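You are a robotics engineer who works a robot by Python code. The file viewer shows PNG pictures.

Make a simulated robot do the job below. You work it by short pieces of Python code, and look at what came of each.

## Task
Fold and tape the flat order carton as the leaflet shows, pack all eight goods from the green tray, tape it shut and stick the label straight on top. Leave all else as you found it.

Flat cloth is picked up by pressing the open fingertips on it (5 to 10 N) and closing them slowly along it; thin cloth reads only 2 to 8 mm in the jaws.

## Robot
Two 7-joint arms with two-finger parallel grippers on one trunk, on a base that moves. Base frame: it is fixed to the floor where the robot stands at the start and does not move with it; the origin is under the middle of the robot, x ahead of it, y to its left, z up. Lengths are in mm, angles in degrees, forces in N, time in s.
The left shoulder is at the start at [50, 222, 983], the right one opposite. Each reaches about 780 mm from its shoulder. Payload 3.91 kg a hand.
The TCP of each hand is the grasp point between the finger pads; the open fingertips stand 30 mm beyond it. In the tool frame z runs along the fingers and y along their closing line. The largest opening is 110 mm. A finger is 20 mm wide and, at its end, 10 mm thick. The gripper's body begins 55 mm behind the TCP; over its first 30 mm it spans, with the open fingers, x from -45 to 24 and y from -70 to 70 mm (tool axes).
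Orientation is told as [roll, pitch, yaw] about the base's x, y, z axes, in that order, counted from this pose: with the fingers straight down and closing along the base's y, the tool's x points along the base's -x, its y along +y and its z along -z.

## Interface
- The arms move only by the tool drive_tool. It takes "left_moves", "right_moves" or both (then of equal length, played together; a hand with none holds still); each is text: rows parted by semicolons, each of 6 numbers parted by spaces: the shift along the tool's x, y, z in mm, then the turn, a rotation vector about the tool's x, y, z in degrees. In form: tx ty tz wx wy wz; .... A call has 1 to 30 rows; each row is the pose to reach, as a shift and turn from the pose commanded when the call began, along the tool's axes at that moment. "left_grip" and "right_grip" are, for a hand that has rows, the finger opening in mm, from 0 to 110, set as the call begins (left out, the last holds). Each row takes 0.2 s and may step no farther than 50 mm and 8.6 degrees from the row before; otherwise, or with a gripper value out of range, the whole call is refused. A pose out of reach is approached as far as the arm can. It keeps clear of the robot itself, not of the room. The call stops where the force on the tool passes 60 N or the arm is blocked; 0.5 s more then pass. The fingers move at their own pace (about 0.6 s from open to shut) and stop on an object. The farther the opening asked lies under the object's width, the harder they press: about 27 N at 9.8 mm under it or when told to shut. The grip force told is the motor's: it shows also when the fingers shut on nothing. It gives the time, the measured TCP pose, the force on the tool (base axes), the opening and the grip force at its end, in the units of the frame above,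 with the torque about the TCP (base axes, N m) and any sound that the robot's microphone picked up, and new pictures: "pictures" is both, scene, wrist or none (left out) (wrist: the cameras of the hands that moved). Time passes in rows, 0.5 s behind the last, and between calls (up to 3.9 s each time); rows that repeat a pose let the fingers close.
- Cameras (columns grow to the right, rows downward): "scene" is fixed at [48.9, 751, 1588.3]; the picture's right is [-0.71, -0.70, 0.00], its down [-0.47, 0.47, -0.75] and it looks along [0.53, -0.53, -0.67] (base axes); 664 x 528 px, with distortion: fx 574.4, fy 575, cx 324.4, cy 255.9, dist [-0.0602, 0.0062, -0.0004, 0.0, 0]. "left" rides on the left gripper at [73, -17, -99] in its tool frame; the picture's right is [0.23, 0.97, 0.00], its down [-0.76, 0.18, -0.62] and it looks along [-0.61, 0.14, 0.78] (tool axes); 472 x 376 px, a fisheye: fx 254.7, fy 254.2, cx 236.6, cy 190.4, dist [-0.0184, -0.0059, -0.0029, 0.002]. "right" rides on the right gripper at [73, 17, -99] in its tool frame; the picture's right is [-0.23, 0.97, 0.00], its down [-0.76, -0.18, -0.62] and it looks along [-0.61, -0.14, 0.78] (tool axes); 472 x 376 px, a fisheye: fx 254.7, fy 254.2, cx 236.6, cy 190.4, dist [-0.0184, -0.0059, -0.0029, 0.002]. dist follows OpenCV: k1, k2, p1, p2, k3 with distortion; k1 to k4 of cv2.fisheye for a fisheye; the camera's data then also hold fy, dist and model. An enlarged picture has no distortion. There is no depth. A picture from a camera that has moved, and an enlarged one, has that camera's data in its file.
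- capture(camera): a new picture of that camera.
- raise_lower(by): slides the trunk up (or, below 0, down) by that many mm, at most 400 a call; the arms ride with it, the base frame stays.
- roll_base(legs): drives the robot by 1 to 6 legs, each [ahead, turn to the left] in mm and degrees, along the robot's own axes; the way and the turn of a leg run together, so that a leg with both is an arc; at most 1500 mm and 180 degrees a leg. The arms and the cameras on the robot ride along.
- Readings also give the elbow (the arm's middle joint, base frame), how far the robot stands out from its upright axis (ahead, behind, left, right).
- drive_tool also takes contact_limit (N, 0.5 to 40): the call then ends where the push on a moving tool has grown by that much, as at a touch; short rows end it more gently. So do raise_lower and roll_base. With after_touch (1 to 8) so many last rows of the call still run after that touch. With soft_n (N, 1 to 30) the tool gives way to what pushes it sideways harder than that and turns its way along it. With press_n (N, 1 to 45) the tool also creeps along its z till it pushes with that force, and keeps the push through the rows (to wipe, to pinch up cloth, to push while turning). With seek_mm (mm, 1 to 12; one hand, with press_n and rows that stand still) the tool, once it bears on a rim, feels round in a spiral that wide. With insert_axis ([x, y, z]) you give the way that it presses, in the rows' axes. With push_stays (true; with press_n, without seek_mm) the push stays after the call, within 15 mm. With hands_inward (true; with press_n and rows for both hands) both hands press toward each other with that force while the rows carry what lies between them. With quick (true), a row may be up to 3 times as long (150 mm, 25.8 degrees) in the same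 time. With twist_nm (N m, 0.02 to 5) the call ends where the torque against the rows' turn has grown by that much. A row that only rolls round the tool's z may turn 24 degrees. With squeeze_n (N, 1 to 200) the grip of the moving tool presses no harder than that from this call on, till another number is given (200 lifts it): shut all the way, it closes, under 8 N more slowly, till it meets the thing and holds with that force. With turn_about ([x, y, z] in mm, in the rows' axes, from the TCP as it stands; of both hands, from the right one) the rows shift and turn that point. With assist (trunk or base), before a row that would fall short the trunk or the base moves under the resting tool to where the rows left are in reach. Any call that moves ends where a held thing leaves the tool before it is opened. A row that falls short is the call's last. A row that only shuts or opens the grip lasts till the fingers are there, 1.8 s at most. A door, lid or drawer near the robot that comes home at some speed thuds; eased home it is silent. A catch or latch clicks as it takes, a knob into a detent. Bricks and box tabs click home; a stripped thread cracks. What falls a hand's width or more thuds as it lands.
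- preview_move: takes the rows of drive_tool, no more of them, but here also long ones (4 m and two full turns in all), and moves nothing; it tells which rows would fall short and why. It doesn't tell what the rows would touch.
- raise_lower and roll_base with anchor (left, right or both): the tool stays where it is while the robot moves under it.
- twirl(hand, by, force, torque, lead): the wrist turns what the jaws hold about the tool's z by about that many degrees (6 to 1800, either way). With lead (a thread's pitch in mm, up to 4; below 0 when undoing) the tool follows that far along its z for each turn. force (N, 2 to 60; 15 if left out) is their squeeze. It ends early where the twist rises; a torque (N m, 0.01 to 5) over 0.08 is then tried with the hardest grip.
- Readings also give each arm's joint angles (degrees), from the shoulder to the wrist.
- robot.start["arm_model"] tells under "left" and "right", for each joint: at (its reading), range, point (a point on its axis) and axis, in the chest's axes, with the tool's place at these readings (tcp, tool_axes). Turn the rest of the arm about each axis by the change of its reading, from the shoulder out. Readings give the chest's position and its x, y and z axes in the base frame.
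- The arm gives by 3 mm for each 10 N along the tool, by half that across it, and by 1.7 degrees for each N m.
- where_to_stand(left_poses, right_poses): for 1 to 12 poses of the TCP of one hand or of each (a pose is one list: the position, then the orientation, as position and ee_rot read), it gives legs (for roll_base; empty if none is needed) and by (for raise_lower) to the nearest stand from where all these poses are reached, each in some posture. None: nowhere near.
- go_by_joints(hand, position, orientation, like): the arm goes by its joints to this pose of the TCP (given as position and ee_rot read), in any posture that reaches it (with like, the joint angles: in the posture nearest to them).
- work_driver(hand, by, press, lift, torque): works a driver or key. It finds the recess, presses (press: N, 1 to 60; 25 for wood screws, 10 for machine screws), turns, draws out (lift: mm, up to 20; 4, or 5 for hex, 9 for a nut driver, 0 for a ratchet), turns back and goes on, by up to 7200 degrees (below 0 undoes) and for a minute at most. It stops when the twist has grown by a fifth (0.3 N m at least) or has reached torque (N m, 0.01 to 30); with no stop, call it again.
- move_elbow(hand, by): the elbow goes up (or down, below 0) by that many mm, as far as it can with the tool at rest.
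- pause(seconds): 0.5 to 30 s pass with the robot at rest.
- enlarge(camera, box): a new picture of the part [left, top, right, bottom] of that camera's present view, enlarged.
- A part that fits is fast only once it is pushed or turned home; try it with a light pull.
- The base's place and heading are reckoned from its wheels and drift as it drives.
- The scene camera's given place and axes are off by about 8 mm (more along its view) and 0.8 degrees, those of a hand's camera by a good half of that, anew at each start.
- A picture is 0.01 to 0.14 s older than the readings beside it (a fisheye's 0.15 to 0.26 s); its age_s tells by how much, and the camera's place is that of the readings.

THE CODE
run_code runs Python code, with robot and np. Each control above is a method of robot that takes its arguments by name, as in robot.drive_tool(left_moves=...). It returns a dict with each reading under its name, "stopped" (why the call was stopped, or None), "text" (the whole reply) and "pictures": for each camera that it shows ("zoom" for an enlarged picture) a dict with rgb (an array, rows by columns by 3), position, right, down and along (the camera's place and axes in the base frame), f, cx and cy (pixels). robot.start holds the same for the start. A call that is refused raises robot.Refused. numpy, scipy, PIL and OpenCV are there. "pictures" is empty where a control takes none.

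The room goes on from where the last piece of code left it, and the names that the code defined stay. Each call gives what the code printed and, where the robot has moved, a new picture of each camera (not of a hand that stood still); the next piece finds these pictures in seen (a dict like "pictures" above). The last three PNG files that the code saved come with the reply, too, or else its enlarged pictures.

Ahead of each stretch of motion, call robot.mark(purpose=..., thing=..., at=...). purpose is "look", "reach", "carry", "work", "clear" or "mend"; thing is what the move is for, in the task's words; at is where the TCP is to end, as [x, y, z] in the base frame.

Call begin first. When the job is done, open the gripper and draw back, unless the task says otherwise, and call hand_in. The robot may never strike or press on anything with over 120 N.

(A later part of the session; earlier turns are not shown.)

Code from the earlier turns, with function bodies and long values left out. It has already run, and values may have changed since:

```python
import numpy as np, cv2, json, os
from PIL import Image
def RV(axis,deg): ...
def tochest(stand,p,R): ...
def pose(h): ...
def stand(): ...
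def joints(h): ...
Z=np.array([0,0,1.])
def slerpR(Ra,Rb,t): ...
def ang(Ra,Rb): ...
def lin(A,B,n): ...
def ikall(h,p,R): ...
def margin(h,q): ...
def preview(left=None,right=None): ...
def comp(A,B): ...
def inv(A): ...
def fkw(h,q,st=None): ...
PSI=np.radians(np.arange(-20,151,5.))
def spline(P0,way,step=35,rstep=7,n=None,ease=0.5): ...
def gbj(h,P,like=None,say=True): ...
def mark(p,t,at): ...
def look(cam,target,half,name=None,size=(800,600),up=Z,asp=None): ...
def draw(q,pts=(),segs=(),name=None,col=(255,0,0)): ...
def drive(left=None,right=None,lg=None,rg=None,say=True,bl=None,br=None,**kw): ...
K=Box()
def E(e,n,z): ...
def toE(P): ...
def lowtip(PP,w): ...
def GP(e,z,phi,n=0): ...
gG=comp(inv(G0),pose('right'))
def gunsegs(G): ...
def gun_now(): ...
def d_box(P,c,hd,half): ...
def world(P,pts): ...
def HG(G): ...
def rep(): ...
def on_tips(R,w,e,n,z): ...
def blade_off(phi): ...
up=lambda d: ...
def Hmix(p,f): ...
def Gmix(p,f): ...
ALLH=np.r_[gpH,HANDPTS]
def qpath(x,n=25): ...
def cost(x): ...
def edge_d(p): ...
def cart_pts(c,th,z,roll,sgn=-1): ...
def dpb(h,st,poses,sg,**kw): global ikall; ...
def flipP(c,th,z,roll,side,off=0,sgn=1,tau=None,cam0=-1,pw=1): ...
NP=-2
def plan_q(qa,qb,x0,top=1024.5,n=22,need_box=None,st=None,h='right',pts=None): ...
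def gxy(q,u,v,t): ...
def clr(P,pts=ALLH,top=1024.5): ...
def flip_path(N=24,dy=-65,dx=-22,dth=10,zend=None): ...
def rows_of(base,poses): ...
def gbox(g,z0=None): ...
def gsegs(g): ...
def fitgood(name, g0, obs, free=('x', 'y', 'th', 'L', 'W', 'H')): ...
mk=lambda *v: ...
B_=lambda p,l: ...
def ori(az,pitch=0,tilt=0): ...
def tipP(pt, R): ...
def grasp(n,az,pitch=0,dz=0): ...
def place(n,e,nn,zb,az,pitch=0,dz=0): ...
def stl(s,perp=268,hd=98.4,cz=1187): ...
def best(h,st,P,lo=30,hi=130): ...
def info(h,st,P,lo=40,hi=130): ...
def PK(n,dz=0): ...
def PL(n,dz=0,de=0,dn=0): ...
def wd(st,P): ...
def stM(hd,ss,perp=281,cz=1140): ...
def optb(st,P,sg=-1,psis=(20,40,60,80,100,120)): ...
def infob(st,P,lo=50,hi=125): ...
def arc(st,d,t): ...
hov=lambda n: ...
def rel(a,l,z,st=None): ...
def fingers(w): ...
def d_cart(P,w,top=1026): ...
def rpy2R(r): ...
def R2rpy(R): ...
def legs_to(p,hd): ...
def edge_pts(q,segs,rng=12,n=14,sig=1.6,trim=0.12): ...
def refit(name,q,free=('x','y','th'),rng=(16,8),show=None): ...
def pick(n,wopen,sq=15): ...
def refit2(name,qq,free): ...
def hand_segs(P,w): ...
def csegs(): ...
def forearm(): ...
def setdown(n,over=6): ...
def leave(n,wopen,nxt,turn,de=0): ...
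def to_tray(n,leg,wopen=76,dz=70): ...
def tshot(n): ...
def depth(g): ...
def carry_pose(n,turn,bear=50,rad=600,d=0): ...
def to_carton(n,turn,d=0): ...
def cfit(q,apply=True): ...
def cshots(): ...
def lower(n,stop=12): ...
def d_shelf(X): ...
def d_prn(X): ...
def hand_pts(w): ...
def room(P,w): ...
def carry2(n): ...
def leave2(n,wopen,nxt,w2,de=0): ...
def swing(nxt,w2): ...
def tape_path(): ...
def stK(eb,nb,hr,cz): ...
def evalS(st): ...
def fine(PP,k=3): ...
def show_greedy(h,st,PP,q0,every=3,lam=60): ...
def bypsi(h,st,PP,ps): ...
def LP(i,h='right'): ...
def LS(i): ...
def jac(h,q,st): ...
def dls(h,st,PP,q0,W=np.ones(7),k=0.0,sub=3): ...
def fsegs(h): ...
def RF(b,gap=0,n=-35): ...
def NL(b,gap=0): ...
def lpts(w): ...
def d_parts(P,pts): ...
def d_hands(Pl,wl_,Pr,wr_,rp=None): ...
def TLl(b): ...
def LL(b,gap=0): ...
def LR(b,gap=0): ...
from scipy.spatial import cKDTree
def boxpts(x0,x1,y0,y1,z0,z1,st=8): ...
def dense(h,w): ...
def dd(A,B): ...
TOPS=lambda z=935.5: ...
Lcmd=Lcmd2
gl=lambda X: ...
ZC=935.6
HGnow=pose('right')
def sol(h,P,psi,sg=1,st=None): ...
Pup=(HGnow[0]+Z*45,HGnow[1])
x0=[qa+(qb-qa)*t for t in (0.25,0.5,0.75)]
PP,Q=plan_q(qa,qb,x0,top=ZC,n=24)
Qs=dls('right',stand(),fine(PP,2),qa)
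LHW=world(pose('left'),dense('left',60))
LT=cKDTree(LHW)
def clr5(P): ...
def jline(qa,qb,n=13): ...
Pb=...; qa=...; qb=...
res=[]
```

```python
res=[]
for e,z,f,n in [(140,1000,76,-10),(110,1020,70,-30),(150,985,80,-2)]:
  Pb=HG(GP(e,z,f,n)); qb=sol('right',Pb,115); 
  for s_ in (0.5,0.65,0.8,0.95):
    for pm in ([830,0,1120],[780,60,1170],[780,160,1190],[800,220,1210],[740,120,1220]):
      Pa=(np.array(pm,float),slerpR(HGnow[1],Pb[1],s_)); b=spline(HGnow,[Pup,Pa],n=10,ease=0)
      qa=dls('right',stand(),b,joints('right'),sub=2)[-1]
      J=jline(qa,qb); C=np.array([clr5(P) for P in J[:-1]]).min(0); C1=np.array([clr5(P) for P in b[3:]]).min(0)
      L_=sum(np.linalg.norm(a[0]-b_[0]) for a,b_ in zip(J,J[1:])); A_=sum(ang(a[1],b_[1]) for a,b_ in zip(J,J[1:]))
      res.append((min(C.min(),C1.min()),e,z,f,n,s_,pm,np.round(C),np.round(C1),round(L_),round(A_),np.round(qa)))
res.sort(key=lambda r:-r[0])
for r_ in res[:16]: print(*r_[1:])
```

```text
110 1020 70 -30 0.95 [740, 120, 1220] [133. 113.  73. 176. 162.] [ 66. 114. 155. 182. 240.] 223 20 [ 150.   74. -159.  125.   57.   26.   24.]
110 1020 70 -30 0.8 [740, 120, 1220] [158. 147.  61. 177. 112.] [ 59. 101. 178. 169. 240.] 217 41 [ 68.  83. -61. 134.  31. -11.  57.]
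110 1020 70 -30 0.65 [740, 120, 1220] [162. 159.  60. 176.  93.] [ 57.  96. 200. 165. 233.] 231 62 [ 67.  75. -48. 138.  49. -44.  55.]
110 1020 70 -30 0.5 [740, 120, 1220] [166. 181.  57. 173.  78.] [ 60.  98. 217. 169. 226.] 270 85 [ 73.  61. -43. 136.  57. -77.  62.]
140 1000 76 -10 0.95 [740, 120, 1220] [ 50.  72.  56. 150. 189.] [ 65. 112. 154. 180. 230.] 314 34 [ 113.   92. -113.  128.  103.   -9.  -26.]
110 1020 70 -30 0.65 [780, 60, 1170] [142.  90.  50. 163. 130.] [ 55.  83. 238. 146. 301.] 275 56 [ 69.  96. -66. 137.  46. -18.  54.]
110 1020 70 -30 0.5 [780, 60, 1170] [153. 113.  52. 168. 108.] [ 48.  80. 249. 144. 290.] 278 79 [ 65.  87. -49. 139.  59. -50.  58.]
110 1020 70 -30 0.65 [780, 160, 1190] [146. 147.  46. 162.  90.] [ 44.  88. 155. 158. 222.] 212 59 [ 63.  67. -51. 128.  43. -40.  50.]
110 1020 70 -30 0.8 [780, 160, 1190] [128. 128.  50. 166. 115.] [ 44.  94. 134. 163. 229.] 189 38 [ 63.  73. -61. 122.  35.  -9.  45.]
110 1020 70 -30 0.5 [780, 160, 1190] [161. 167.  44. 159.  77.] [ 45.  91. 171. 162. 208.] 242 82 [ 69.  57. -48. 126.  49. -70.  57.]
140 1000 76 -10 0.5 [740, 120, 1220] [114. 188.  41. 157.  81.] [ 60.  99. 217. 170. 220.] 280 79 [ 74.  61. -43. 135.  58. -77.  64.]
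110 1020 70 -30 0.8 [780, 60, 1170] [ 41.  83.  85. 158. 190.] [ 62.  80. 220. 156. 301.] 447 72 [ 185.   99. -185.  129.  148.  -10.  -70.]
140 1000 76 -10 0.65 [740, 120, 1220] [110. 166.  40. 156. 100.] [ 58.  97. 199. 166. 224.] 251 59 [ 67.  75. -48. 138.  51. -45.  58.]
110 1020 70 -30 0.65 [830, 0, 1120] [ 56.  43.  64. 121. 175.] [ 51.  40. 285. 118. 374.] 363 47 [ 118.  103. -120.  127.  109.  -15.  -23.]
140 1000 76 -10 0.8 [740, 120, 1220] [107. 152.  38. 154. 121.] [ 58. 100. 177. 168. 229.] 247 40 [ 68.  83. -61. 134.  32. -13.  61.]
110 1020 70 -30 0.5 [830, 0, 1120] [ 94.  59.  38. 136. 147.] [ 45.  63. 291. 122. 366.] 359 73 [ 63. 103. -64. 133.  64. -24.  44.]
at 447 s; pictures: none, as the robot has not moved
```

```python
Pb=HG(GP(122,1016,72,-24)); qb=sol('right',Pb,115)
Pa=(np.array([780,160,1200.]),slerpR(HGnow[1],Pb[1],0.58))
b=spline(HGnow,[(HGnow[0]+Z*22,HGnow[1]),(HGnow[0]+np.array([-8,4,85]),slerpR(HGnow[1],Pa[1],0.04)),(np.array([850,-60,1100.]),slerpR(HGnow[1],Pa[1],0.45)),Pa],40,7.0,ease=0.6)
Q=dls('right',stand(),b,joints('right')); print(len(b),np.round(Q[-1]),np.round(qb)); print(preview(None,b)['text'][:200])
print(np.round([clr5(P) for P in b]).astype(int).T)
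J=jline(Q[-1],qb); print(np.round([clr5(P) for P in J]).astype(int).T); print([np.round(toE(comp(P,inv(gG))[0])).astype(int).tolist() for P in J[::2]])
dn=spline(Pb,[HG(GP(152,975,78,NP)),HG(GP(154,930,83,NP)),HG(GP(153,ZC-48,85,NP))],n=8)
print(np.round([clr5(P) for P in dn]).astype(int).T)
TP=tape_path(); Q=dls('right',stand(),dn+fine(TP,2),qb)
for q_ in Q[::4]: print(np.round(q_),np.round(fkw('right',q_)[2][3]))
```

```text
16 [ 67.  62. -48. 127.  49. -56.  53.] [ 104.   34. -119.   86.   84.   37.    1.]
every row is in reach
[[ 85  88  95 106 108  69  46  64  92 119 145 161 163 164 163 163]
 [ 66  65  64  65  68  74  82  93 103 112 119 124 132 143 155 165]
 [423 423 423 423 417 405 389 360 334 309 284 255 228 204 183 168]
 [ 22  47  74 100 123 143 159 171 181 190 197 202 205 207 208 209]
 [512 509 507 503 491 470 442 411 383 355 325 297 270 247 229 216]]
[[163 164 167 170 172 174 174 173 168 162 153 143 133]
 [165 174 178 184 193 204 216 222 230 223 216 213 212]
 [168 147 126 105  85  67  54  49  46  46  48  56  68]
 [209 201 194 187 180 174 169 165 162 161 164 171 184]
 [216 195 173 152 132 115  99  89  89 101 122 142 152]]
[[16, -255, 1054], [8, -213, 1038], [6, -170, 1023], [11, -127, 1010], [30, -86, 1000], [67, -51, 1000], [122, -24, 1016]]
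[[120 103  84  66  49  35  25  18]
 [209 204 196 183 167 151 140 132]
 [ 62  52  39  23   9   8   8   7]
 [178 167 152 133 109  87  69  56]
 [157 164 172 181 189 191 185 180]]
[ 103.   32. -120.   82.   82.   38.    5.] [ 763. -106. 1240.]
[  93.   24. -124.   62.   77.   48.   21.] [ 752.  -63. 1195.]
[  86.   21. -124.   56.   77.   52.   22.] [ 745.  -51. 1160.]
[  92.   24. -123.   63.   78.   47.   20.] [ 753.  -65. 1192.]
[  94.   27. -121.   73.   80.   44.    6.] [ 758.  -78. 1203.]
[  92.   30. -115.   94.   94.   37.  -32.] [ 762.  -91. 1191.]
[  90.   26. -113.  106.  112.   39.  -62.] [ 757.  -75. 1182.]
[  90.   18. -116.  113.  125.   47.  -86.] [ 739.  -36. 1182.]
[  88.    5. -117.  117.  136.   59. -104.] [ 701.   19. 1173.]
[  83.    2. -120.  113.  132.   61. -103.] [ 689.   27. 1145.]
[  80.    5. -120.  111.  126.   60.  -95.] [ 695.   16. 1128.]
at 447 s; pictures: scene
```

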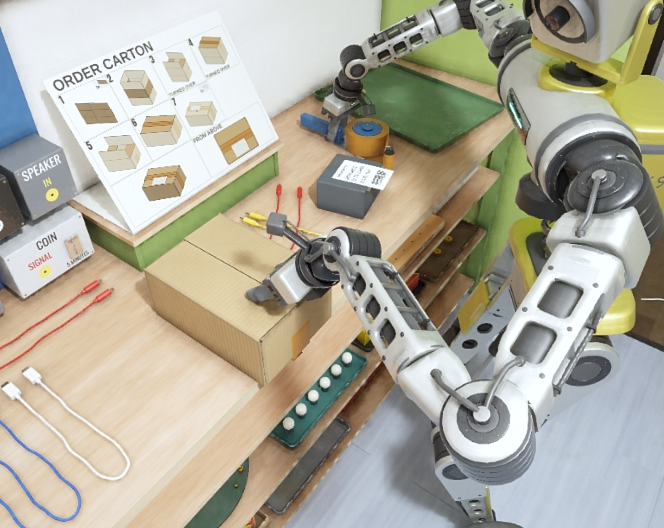

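```python
mark('carry','tape gun',Pb[0]); r=drive(None,b)
if not r['stopped']:
    J=jline(joints('right'),qb); C=np.array([clr5(P) for P in J]).min(0); print(np.round(C))
    if C.min()>30:
        r=gbj('right',Pb,like=qb); rep()
        Gn=gun_now(); a1=look('left',Gn[0]+Z*25,120,size=(700,700)); a2=look('scene',Gn[0]+Z*25,140,size=(700,700))
        Image.fromarray(np.hstack([draw(a1,segs=gunsegs(Gn)+TOPS()),draw(a2,segs=gunsegs(Gn)+TOPS())])).save('z1.png')
```

```text
t 450.4 stopped: None | base [290.3, -51.0, 43.1] chest z 1191.9
  l [554.0, 344.7, 962.1] [0.1, 47.3, -171.6] F [-0.1, -0.7, 9.9] T [0.07, -0.16, 0.05] w 59.9 g 0.1 q [56, 52, -72, 122, 38, -54, -139]
  r [778.2, 161.1, 1200.8] [27.4, -70.0, 38.3] F [-0.5, 0.2, -4.4] T [0.1, -0.01, 0.0] w 21.8 g 26.9 q [69, 63, -52, 127, 48, -54, 55]
  > right joints allow a turn about the tool's z of: [190.0, -270.0]
[133. 167.  46. 161.  92.]
Traceback (most recent call last):
  File "code244", line 6, in <module>
    r=gbj('right',Pb,like=qb); rep()
  File "code22", line 56, in gbj
    return upd(robot.go_by_joints(**kw),say)
               ~~~~~~~~~~~~~~~~~~^^^^^^
Refused: it found no way there; nothing moved
at 450 s; pictures: scene, right
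```

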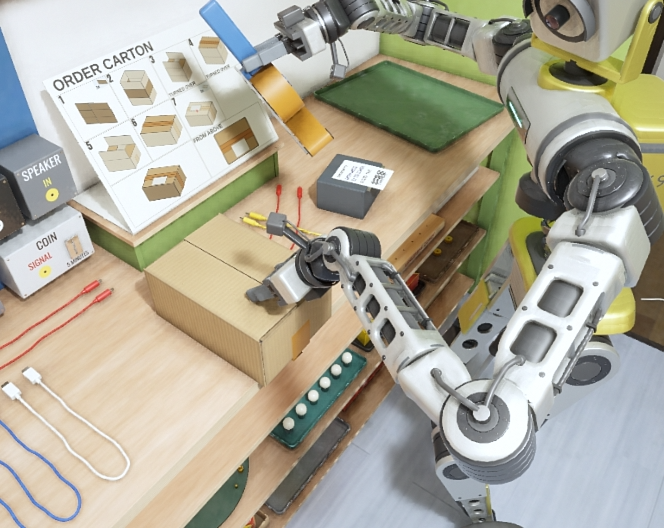

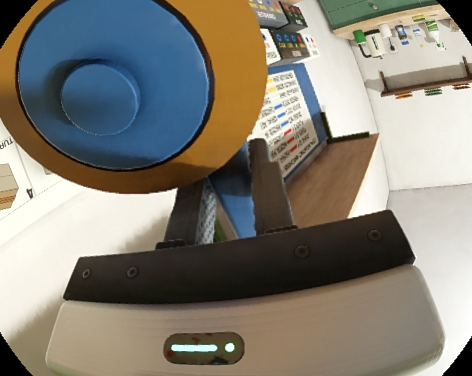

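```python
J=jline(joints('right'),qb); print([np.round(P[0]).astype(int).tolist() for P in J]); print(R2rpy(Pb[1]),Pb[0], ang(rpy2R(R2rpy(Pb[1])),Pb[1]))
for e,z,f,n,ps in [(122,1045,72,-24,115),(122,1045,72,-40,105),(125,1060,70,-70,105)]:
    Pb=HG(GP(e,z,f,n)); qb=sol('right',Pb,ps); J=jline(joints('right'),qb); C=np.array([clr5(P) for P in J]).min(0); print(e,z,f,n,ps,np.round(qb),np.round(C))
    print(preview(None,[Pb])['text'][:300])
```

```text
[[777, 163, 1200], [763, 190, 1193], [749, 214, 1187], [736, 236, 1182], [725, 255, 1179], [717, 272, 1176], [711, 287, 1174], [709, 300, 1173], [710, 311, 1174], [714, 320, 1175], [721, 327, 1179], [732, 332, 1185], [744, 334, 1194]]
[-129.16  -66.82 -130.87] [ 743.69  334.78 1193.8 ] 3.682552088008527e-14
122 1045 72 -24 115 [ 107.   34. -119.   87.   84.   35.    3.] [147. 167.  64. 179. 100.]
every row is in reach
122 1045 72 -40 105 [ 101.   40. -109.   90.   75.   28.    5.] [147. 167.  71. 186. 126.]
every row is in reach
125 1060 70 -70 105 [ 105.   45. -112.   95.   74.   28.    6.] [156. 167.  80. 193. 139.]
every row is in reach
at 450 s; pictures: scene
```

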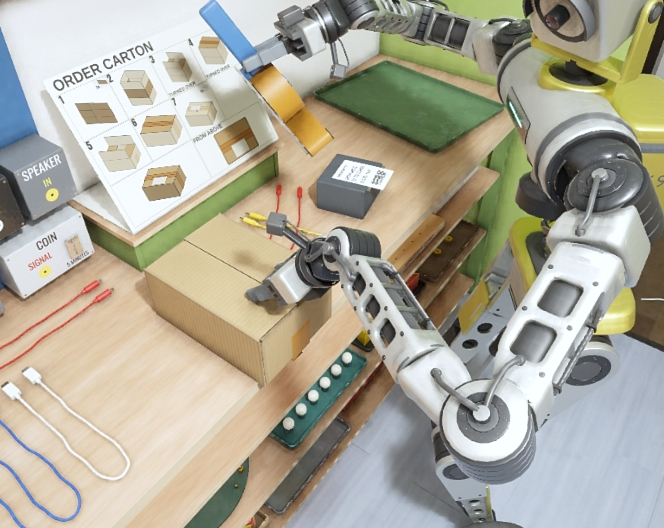

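```python
done=False
for e,z,f,n,ps in [(125,1045,72,-24,115),(125,1050,72,-45,110),(125,1075,70,-70,110)]:
    Pb=HG(GP(e,z,f,n)); qb=sol('right',Pb,ps)
    try:
        r=gbj('right',Pb,like=qb); done=True; break
    except robot.Refused as ex: print(e,z,f,n,ps,ex)
if done:
    rep(); Gn=gun_now(); a1=look('left',Gn[0]+Z*25,120,size=(700,700)); a2=look('scene',Gn[0]+Z*25,140,size=(700,700))
    Image.fromarray(np.hstack([draw(a1,segs=gunsegs(Gn)+TOPS()),draw(a2,segs=gunsegs(Gn)+TOPS())])).save('z1.png')
```

```text
125 1045 72 -24 115 it found no way there; nothing moved
125 1050 72 -45 110 it found no way there; nothing moved
t 453.0 stopped: None | base [290.3, -51.0, 43.1] chest z 1189.1
  l [553.9, 344.8, 962.1] [0.2, 47.3, -171.6] F [0.0, -0.4, 11.4] T [0.08, -0.17, 0.02] w 59.9 g 0.0 q [56, 52, -71, 123, 39, -54, -139]
  r [746.9, 289.5, 1251.7] [-125.7, -65.4, -134.0] F [-0.3, 0.9, -4.0] T [-0.07, 0.16, -0.04] w 21.8 g 27.3 q [109, 44, -113, 95, 75, 28, 8]
  roller [ 125.25  -69.8  1074.8 ] phi 70.0 F(e,n,z) less weight [-0.18  0.93 -0.1 ] T_n 0.17 left [-0.05 -0.4  11.4 ] [[-73, 42, 934]]
at 453 s; pictures: scene, right, z1.png
```

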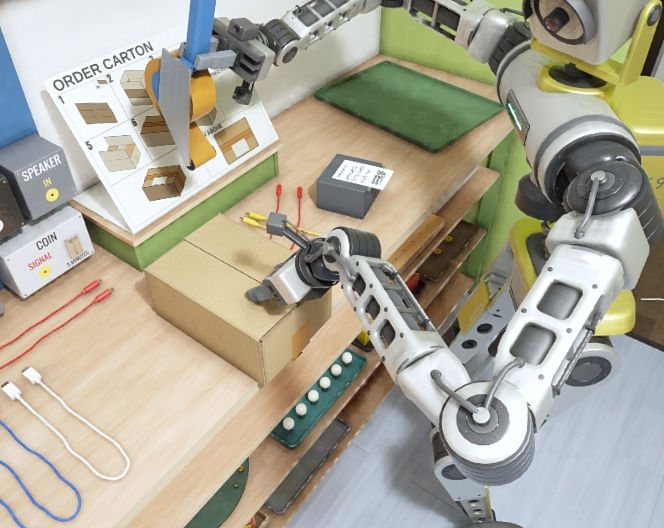

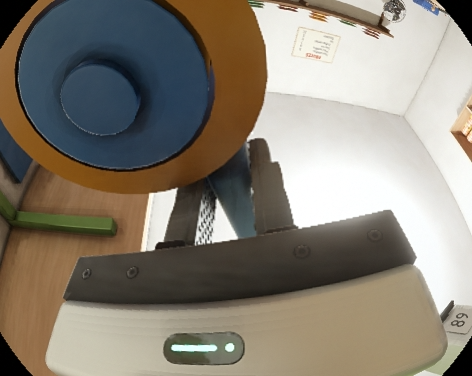

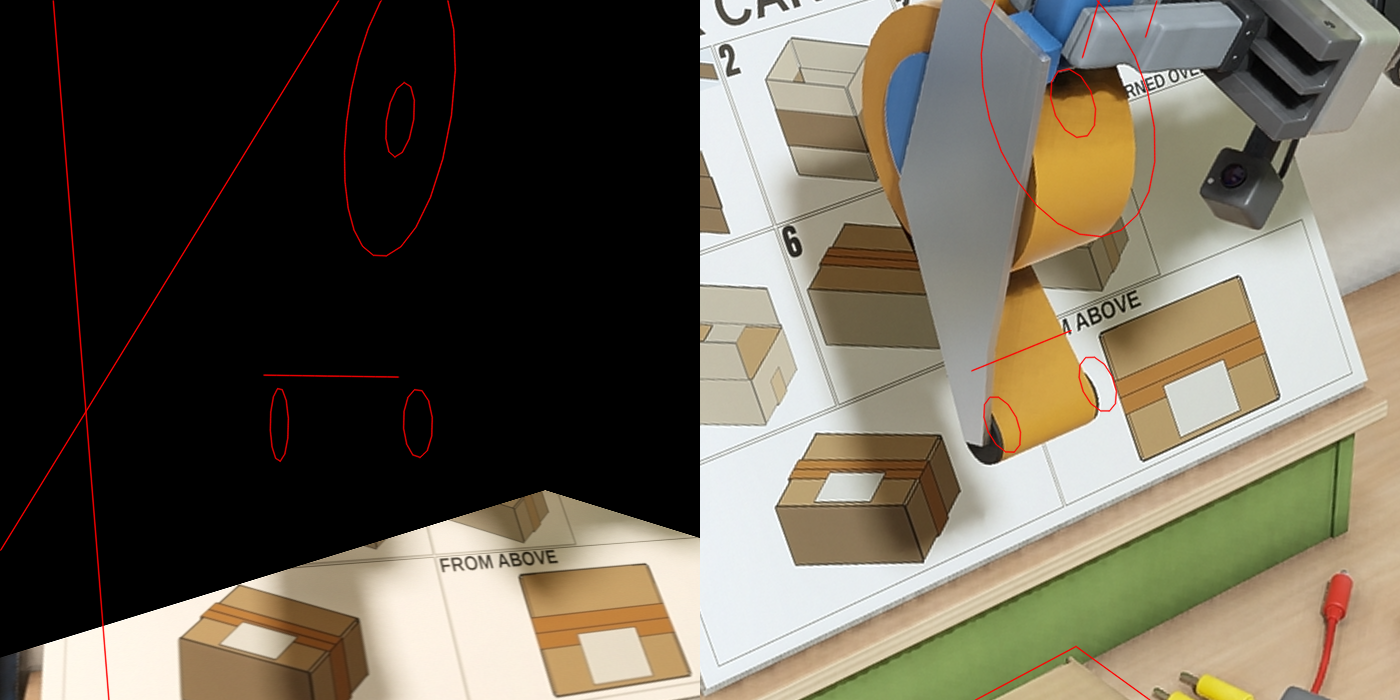

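```python
b=spline(pose('right'),[HG(GP(146,1010,76,-18)),HG(GP(156,957,81,NP))],30,6,ease=0.7); print(len(b),np.round([clr5(P) for P in b]).astype(int).min(0))
mark('carry','tape gun',HG(GP(145,ZC-48,85,NP))[0]); r=drive(None,b); Rcmd=b[-1]; rep()
Gn=gun_now(); a1=look('left',Gn[0]-Z*5,85,size=(800,700)); a2=look('scene',Gn[0]+Z*15,120,size=(700,700))
Image.fromarray(np.hstack([draw(a1,segs=gunsegs(Gn)+TOPS()),draw(a2,segs=gunsegs(Gn)+TOPS())])).save('z1.png')
Image.fromarray(np.hstack([a1['rgb'],a2['rgb']])).save('z2.png')
```

```text
6 [ 57 179  19 125 177]
t 455.3 stopped: None | base [290.3, -51.0, 43.1] chest z 1192.3
  l [554.0, 344.9, 962.1] [0.1, 47.3, -171.6] F [0.1, 0.6, 10.1] T [0.06, -0.15, -0.01] w 59.9 g 0.0 q [55, 52, -72, 122, 38, -54, -139]
  r [802.7, 365.6, 1136.3] [-150.0, -72.3, -111.3] F [-0.1, -0.3, -3.7] T [-0.11, 0.12, -0.02] w 21.8 g 27.0 q [91, 26, -116, 63, 70, 43, 22]
  > right joints allow a turn about the tool's z of: [150.0, -260.0]
  roller [156.42  -0.32 957.06] phi 81.0 F(e,n,z) less weight [-0.14 -0.28  0.2 ] T_n 0.13 left [ 0.18  0.58 10.1 ] [[-73, 42, 934]]
at 455 s; pictures: scene, right, z1.png, z2.png
```

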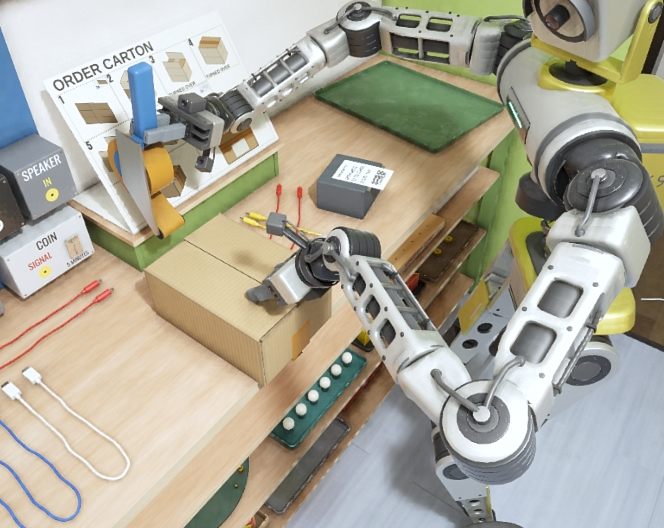

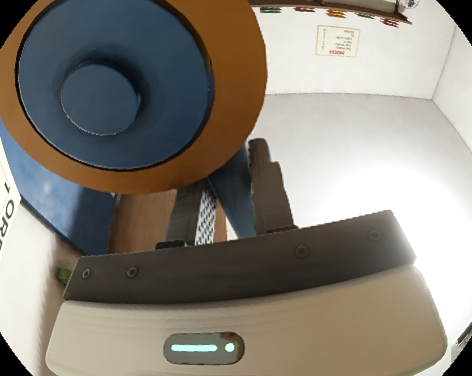

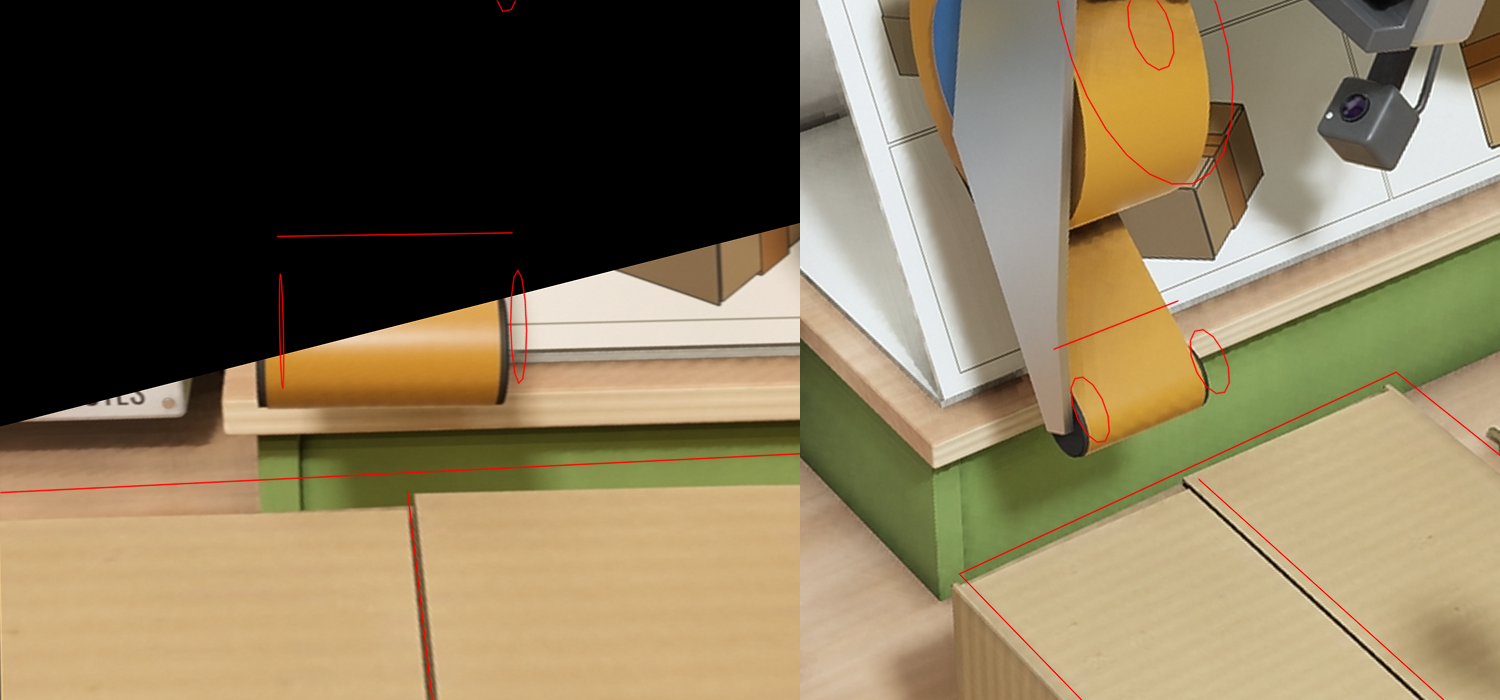

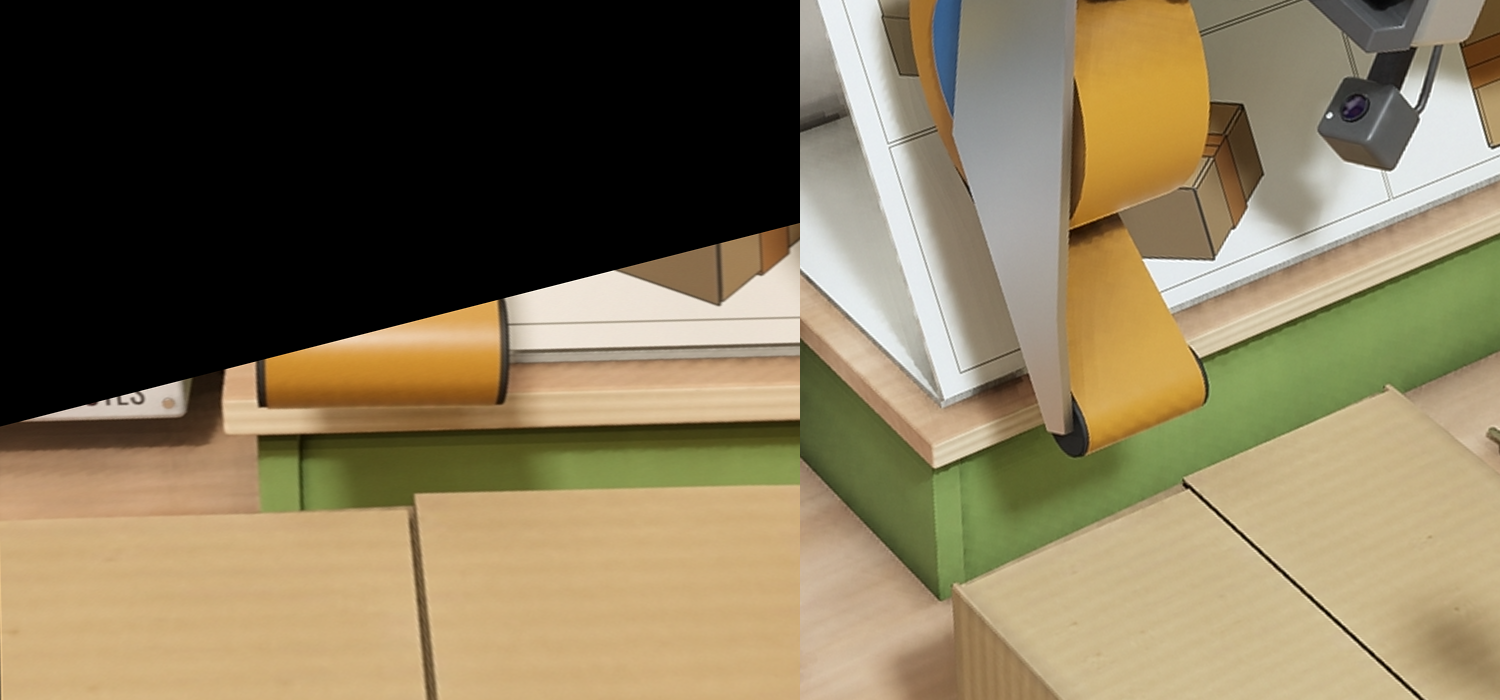

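```python
NP=-5
b=spline(Rcmd,[HG(GP(155,925,84,NP)),HG(GP(153,895,85,NP)),HG(GP(148,887,85,NP))],n=6)+[HG(GP(144,887,85,NP)),HG(GP(141,887,85,NP))]
print(np.round([clr5(P) for P in b]).astype(int).T)
mark('work','tape the carton shut: far tail',b[-1][0]); r=drive(None,b,br=Rcmd); Rcmd=b[-1]; rep()
a2=look('scene',E(120,0,950),170,size=(900,800)); Image.fromarray(a2['rgb']).save('z1.png')
```

```text
[[ 51  43  35  28  21  22  26  28]
 [172 163 152 141 134 127 126 125]
 [ 14  10   9   8   7   2  -2  -5]
 [117 105  90  75  63  55  55  55]
 [190 194 195 189 183 175 172 169]]
t 457.3 stopped: None | base [290.3, -51.0, 43.1] chest z 1194.4
  l [554.2, 344.8, 962.1] [0.1, 47.3, -171.6] F [0.7, -0.3, 9.7] T [0.04, -0.14, 0.0] w 59.9 g 0.1 q [55, 52, -72, 122, 38, -54, -139]
  r [802.0, 361.6, 1066.4] [-158.8, -73.8, -103.0] F [2.8, -0.3, -4.3] T [-0.03, -0.35, 0.02] w 21.8 g 27.1 q [83, 23, -116, 58, 70, 49, 21]
  > right joints allow a turn about the tool's z of: [150.0, -250.0]
  roller [145.97  -5.05 887.58] phi 84.0 F(e,n,z) less weight [ 2.73 -0.67 -0.4 ] T_n -0.34 left [ 0.65 -0.39  9.7 ] [[-73, 42, 934]]
at 457 s; pictures: scene, right, z1.png
```

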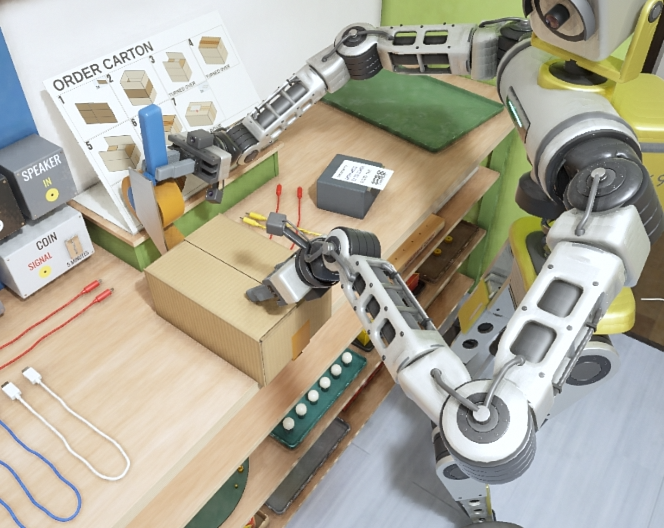

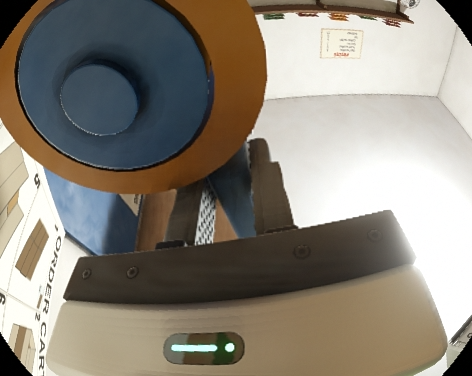

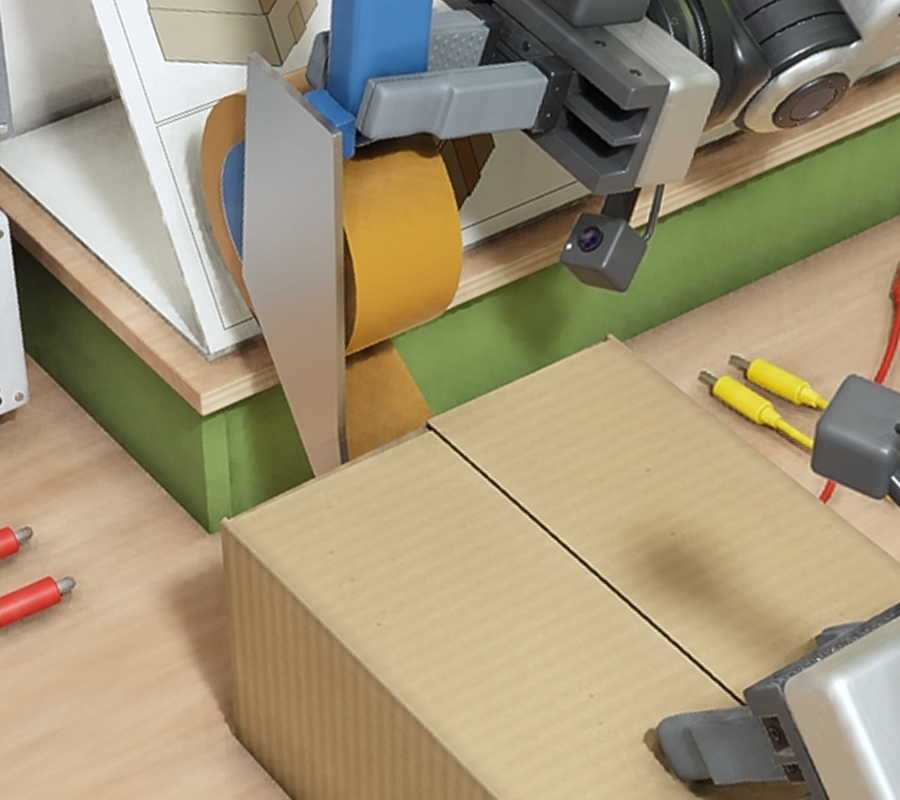

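```python
W=[(137,887,85),(136.8,889,85),(136.8,897,85),(136.8,908,85),(136.8,919,85),(136.8,929,85),(136.8,936,84.5),(136.5,941.5,83.5),(135,945,82),(131,946.2,80),(123,946.2,78),(112,946.2,75),(102,946.2,72)]
b=[HG(GP(e,z,f,NP)) for e,z,f in W]
mark('work','tape the carton shut',b[-1][0]); r=drive(None,b,br=Rcmd); Rcmd=b[-1]; rep()
Gn=gun_now(); a1=look('left',Gn[0]-Z*5,85,size=(800,700)); a2=look('scene',E(110,0,950),120,size=(700,700))
Image.fromarray(np.hstack([a1['rgb'],a2['rgb']])).save('z1.png')
```

```text
t 460.3 stopped: None | base [290.3, -51.0, 43.1] chest z 1188.2
  l [553.5, 344.7, 962.0] [0.1, 47.3, -171.6] F [-0.4, 0.3, 10.3] T [0.08, -0.1, -0.02] w 59.9 g 0.1 q [56, 52, -71, 123, 39, -54, -139]
  r [720.7, 350.3, 1126.9] [-129.0, -66.2, -130.7] F [0.6, 0.5, 1.7] T [0.04, -0.07, -0.01] w 21.8 g 26.8 q [89, 31, -110, 83, 79, 36, -7]
  > right joints allow a turn about the tool's z of: [180.0, -260.0]
  > heard: rip, rip
  roller [102.8   -4.28 949.38] phi 71.5 F(e,n,z) less weight [0.66 0.42 5.6 ] T_n -0.07 left [-0.36  0.35 10.3 ] [[-74, 42, 934]]
at 460 s; pictures: scene, right, z1.png
```

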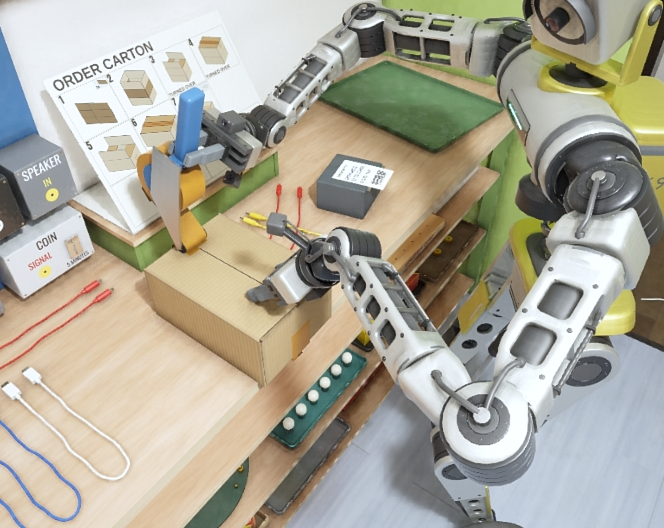

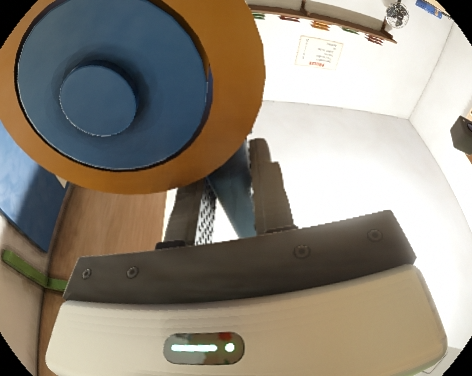

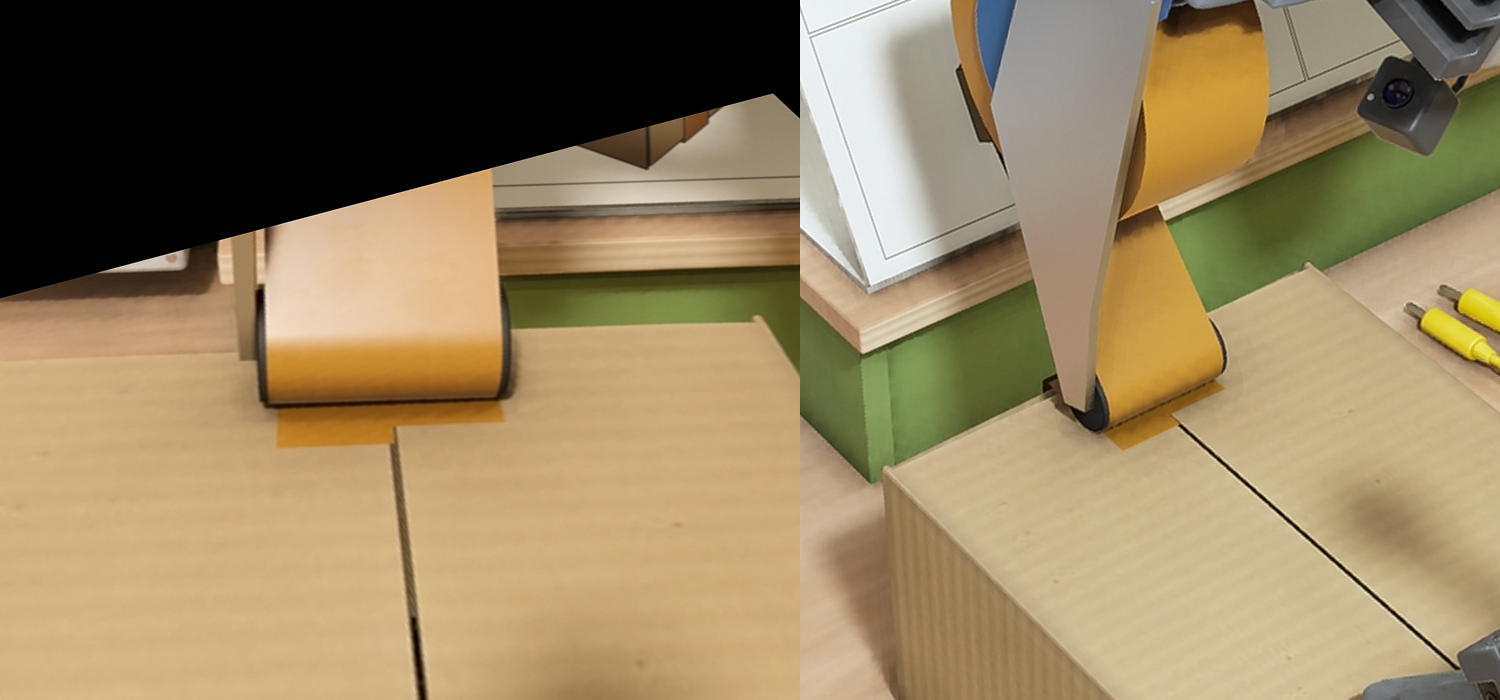

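```python
def gun_dense():
    A=np.arange(40)*np.pi/20; P=[]
    for t in np.linspace(-28,28,8):
        P+=[[12*np.cos(a),12*np.sin(a),t] for a in A[::3]]+[[104+54*np.cos(a),59+54*np.sin(a),t] for a in A]
    P+=[[u,v,31] for u in np.arange(0,171,8) for v in np.linspace(-8+0.15*u-4,20+0.3*u,6)]
    return np.r_[np.array(P,float),boxpts(160,297,22,45,-15,15)]
GDn=np.r_[world(inv(gG),gun_dense()),dense('right',22)]
W1=[(e,945.6,np.interp(e,[15,60,102],[62,65,72])) for e in np.linspace(102,15,8)[1:]]
b=[HG(GP(e,z,f,NP)) for e,z,f in W1]; print('gun-left',[dd(world(P,GDn),LHW) for P in b])
GW=world(b[-1],GDn)
Lhold=on_tips(ori(K.hd+90,35),60,-45,62,933); print(np.round(toE(Lhold[0])))
wl=[on_tips(ori(K.hd,-47),60,-70,2,948),on_tips(ori(K.hd+22,-30),60,-78,32,956),on_tips(ori(K.hd+62,6),60,-62,58,954),on_tips(ori(K.hd+88,32),60,-46,62,944),Lhold]
a=spline(Lcmd,wl,35,7.6,ease=0.3); print(len(a),[dd(world(P,dense('left',60)),GW) for P in a]); print([l[2] for l in lowtip(a,60)])
Q=dls('left',stand(),a,joints('left')); print(np.round(Q[::4]),np.round(Q[-1])); print(preview(a,None)['text'][:100])
LW2=world(Lhold,dense('left',60)); JP=fkw('left',Q[-1])[2]
def seg_d(X,A,B): d=B-A; t=np.clip((X-A)@d/(d@d),0,1); return np.linalg.norm(X-A-t[:,None]*d,axis=1).min()
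for P in TP[7:]:
    X=world(P,GDn); print(dd(X,LW2),'upper arm axis',round(seg_d(X,JP[1],JP[3])),'forearm axis',round(seg_d(X,JP[3],JP[5])),end=' | ')
```

```text
gun-left [112, 96, 77, 62, 48, 35, 22]
[-45.  79. 963.]
20 [21, 17, 10, 7, 14, 16, 16, 1, 1, 1, 1, 2, 2, 3, 10, 14, 22, 24, 26, 29]
[948, 952, 954, 956, 956, 956, 955, 955, 954, 954, 955, 955, 954, 953, 952, 951, 949, 947, 945, 933]
[[  58.   53.  -71.  124.   42.  -56. -140.]
 [  65.   45.  -69.  119.   49.  -80. -127.]
 [  70.   34.  -67.  100.   63.  -97. -116.]
 [  73.   24.  -63.   74.   74. -105. -109.]
 [  73.   20.  -57.   54.   83. -107. -103.]] [  70.   18.  -53.   42.   89. -105. -103.]
every row is in reach
33 upper arm axis 249 forearm axis 149 | 25 upper arm axis 204 forearm axis 134 | 28 upper arm axis 162 forearm axis 120 | 25 upper arm axis 121 forearm axis 106 | 25 upper arm axis 85 forearm axis 90 | 46 upper arm axis 41 forearm axis 70 | 54 upper arm axis 25 forearm axis 66 | 57 upper arm axis 10 forearm axis 65 | 62 upper arm axis 22 forearm axis 66 | 55 upper arm axis 31 forearm axis 65 | 48 upper arm axis 59 forearm axis 74 |
at 460 s; pictures: scene
```

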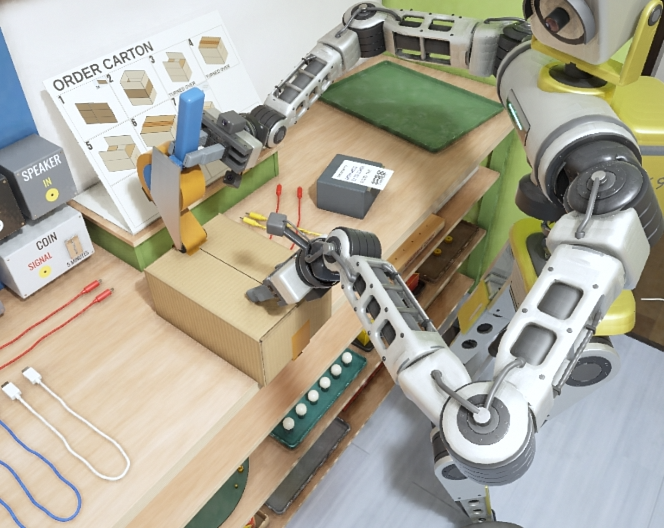

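```python
GP_=[world(P,GDn) for P in fine(TP[7:],2)]
for yaw in (-35,-50,-65,-80):
  for pt in (-40,-50):
    for e in (-70,-95):
      Lh_=on_tips(ori(K.hd+yaw,pt),8,e,64,933)
      wl=[on_tips(ori(K.hd,-47),60,-70,2,946),on_tips(ori(K.hd+yaw*0.55,(pt-47)/2),30,(e-75)/2,40,952),on_tips(ori(K.hd+yaw,pt),8,e,64,943),Lh_]
      a=spline(Lcmd,wl,35,7.6,ease=0.3); Q=dls('left',stand(),a,joints('left'),sub=2); JP=fkw('left',Q[-1])[2]; LW2=world(Lh_,dense('left',8))
      print(yaw,pt,e,len(a),'move',min(dd(world(P,dense('left',30)),GW) for P in a),'hand',min(dd(X,LW2) for X in GP_),'upper',round(min(seg_d(X,JP[1],JP[3]) for X in GP_)),'fore',round(min(seg_d(X,JP[3],JP[5]) for X in GP_)),np.round(Q[-1]),np.round(toE(JP[3])))
```

```text
-35 -40 -70 8 move 19 hand 9 upper 131 fore 116 [  67.   53.  -74.   94.  100.  -56. -219.] [-474.  145. 1118.]
-35 -40 -95 8 move 22 hand 9 upper 144 fore 116 [  66.   58.  -74.   99.  101.  -55. -219.] [-499.  147. 1122.]
-35 -50 -70 7 move 22 hand 17 upper 142 fore 130 [  62.   56.  -72.   94.  111.  -47. -230.] [-495.  144. 1110.]
-35 -50 -95 7 move 22 hand 17 upper 152 fore 131 [  61.   61.  -72.   98.  112.  -46. -231.] [-519.  144. 1116.]
-50 -40 -70 10 move 19 hand 20 upper 115 fore 136 [  69.   48.  -73.   83.  109.  -66. -240.] [-448.  142. 1116.]
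-50 -40 -95 10 move 22 hand 20 upper 130 fore 140 [  67.   53.  -73.   89.  110.  -65. -239.] [-473.  146. 1119.]
-50 -50 -70 10 move 22 hand 21 upper 123 fore 145 [  64.   49.  -70.   81.  119.  -63. -249.] [-461.  140. 1102.]
-50 -50 -95 10 move 22 hand 21 upper 137 fore 152 [  62.   54.  -70.   86.  121.  -62. -250.] [-487.  143. 1107.]
-65 -40 -70 12 move 19 hand 22 upper 92 fore 131 [  71.   41.  -73.   71.  114.  -79. -257.] [-413.  134. 1116.]
-65 -40 -95 12 move 22 hand 22 upper 109 fore 141 [  69.   46.  -72.   77.  114.  -78. -256.] [-439.  141. 1117.]
-65 -50 -70 12 move 22 hand 24 upper 94 fore 132 [  67.   41.  -70.   66.  122.  -79. -265.] [-416.  132. 1102.]
-65 -50 -95 12 move 22 hand 23 upper 112 fore 145 [  66.   46.  -70.   72.  123.  -78. -264.] [-443.  138. 1104.]
-80 -40 -70 15 move 18 hand 25 upper 62 fore 109 [  74.   33.  -74.   57.  114.  -91. -273.] [-371.  120. 1120.]
-80 -40 -95 15 move 22 hand 25 upper 83 fore 126 [  72.   39.  -73.   65.  115.  -90. -271.] [-399.  131. 1119.]
-80 -50 -70 15 move 21 hand 26 upper 54 fore 100 [  71.   30.  -71.   47.  121.  -95. -280.] [-362.  113. 1110.]
-80 -50 -95 15 move 22 hand 26 upper 77 fore 120 [  70.   37.  -71.   57.  122.  -93. -278.] [-392.  125. 1107.]
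at 460 s; pictures: none, as the robot has not moved
```

```python
def rollz(R,a): return R@RV([0,0,1],a)
for yaw in (-45,-55):
  for pt in (-45,-52):
    for ro in (-70,-90,-120,90):
      e=-85; Rf=rollz(ori(K.hd+yaw,pt),ro); Lh_=on_tips(Rf,8,e,66,933)
      wl=[on_tips(ori(K.hd,-47),60,-72,3,946),on_tips(slerpR(Lcmd[1],Rf,0.3),40,-88,32,960),on_tips(slerpR(Lcmd[1],Rf,0.75),16,-90,60,956),on_tips(Rf,8,e,66,943),Lh_]
      a=spline(Lcmd,wl,35,7.6,ease=0.3); Q=dls('left',stand(),a,joints('left'),sub=2); JP=fkw('left',Q[-1])[2]; LW2=world(Lh_,dense('left',8))
      dc=d_box(world(Lh_,dense('left',8)[dense('left',8)[:,2]<-50]),E(0,0,878),K.hd,np.array([135,94,58])).min()
      print(yaw,pt,ro,len(a),'move',min(dd(world(P,dense('left',30)),GW) for P in a),'hand',min(dd(X,LW2) for X in GP_),'upper',round(min(seg_d(X,JP[1],JP[3]) for X in GP_)),'fore',round(min(seg_d(X,JP[3],JP[5]) for X in GP_)),'body-carton',round(dc),np.round(Q[-1]),round(Q[:,6].min()))
```

```text
-45 -45 -70 9 move 23 hand 22 upper 134 fore 141 body-carton 52 [  60.   53.  -64.   89.  109.  -63. -167.] -167
-45 -45 -90 12 move 23 hand 23 upper 134 fore 141 body-carton 50 [  59.   52.  -62.   89.  108.  -64. -147.] -147
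-45 -45 -120 16 move 23 hand 27 upper 134 fore 140 body-carton 52 [  57.   52.  -59.   89.  106.  -65. -116.] -141
-45 -45 90 21 move 23 hand 3 upper 135 fore 143 body-carton 50 [  66.   54.  -73.   89.  113.  -59. -329.] -329
-45 -52 -70 10 move 23 hand 23 upper 140 fore 149 body-carton 47 [  57.   54.  -63.   88.  117.  -60. -175.] -175
-45 -52 -90 12 move 23 hand 24 upper 140 fore 148 body-carton 46 [  55.   54.  -61.   87.  116.  -60. -154.] -154
-45 -52 -120 17 move 23 hand 28 upper 140 fore 147 body-carton 47 [  54.   53.  -58.   88.  114.  -62. -124.] -141
-45 -52 90 21 move 23 hand 11 upper 140 fore 151 body-carton 46 [  62.   55.  -70.   87.  121.  -57. -337.] -337
-55 -45 -70 9 move 23 hand 23 upper 121 fore 144 body-carton 54 [  63.   49.  -66.   81.  114.  -71. -179.] -179
-55 -45 -90 11 move 22 hand 23 upper 120 fore 143 body-carton 52 [  62.   48.  -64.   81.  112.  -72. -159.] -159
-55 -45 -120 15 move 22 hand 26 upper 120 fore 142 body-carton 54 [  60.   48.  -61.   81.  111.  -73. -128.] -141
-55 -45 90 22 move 23 hand 23 upper 121 fore 146 body-carton 52 [  66.   49.  -70.   81.  116.  -69. -340.] -340
-55 -52 -70 10 move 23 hand 24 upper 124 fore 149 body-carton 50 [  60.   49.  -64.   78.  121.  -70. -185.] -185
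-55 -52 -90 12 move 23 hand 24 upper 124 fore 148 body-carton 49 [  59.   49.  -62.   78.  120.  -71. -165.] -165
-55 -52 -120 16 move 22 hand 27 upper 124 fore 147 body-carton 50 [  58.   48.  -60.   78.  118.  -72. -134.] -141
-55 -52 90 22 move 23 hand 24 upper 124 fore 150 body-carton 48 [  62.   50.  -68.   78.  123.  -69. -346.] -346
at 460 s; pictures: none, as the robot has not moved
```

```python
W1=[(e,945.4,np.interp(e,[22,60,102],[63,66,72])) for e in np.linspace(102,22,7)[1:]]
b=[HG(GP(e,z,f,NP)) for e,z,f in W1]
mark('work','tape the carton shut',b[-1][0]); r=drive(None,b,br=Rcmd); Rcmd=b[-1]; rep()
Gn=gun_now(); a1=look('left',Gn[0]-Z*5,85,size=(800,700)); a2=look('scene',E(70,0,950),130,size=(700,700))
Image.fromarray(np.hstack([a1['rgb'],a2['rgb']])).save('z1.png')
```

```text
t 461.9 stopped: None | base [290.3, -51.0, 43.1] chest z 1195.1
  l [553.6, 344.5, 962.0] [0.1, 47.3, -171.6] F [-0.4, 0.2, 9.8] T [0.05, -0.16, 0.01] w 59.9 g 0.1 q [55, 52, -72, 122, 38, -54, -139]
  r [613.8, 336.7, 1121.0] [-117.2, -58.7, -141.5] F [0.8, -0.5, 3.9] T [-0.08, -0.32, -0.02] w 21.8 g 26.5 q [82, 31, -103, 101, 100, 31, -48]
  > right joints allow a turn about the tool's z of: [300.0, -140.0]
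  > heard: rip
  roller [ 23.29  -3.63 949.83] phi 62.3 F(e,n,z) less weight [ 0.73 -0.6   7.8 ] T_n -0.31 left [-0.37  0.25  9.8 ] [[-74, 41, 934]]
at 462 s; pictures: scene, right, z1.png
```

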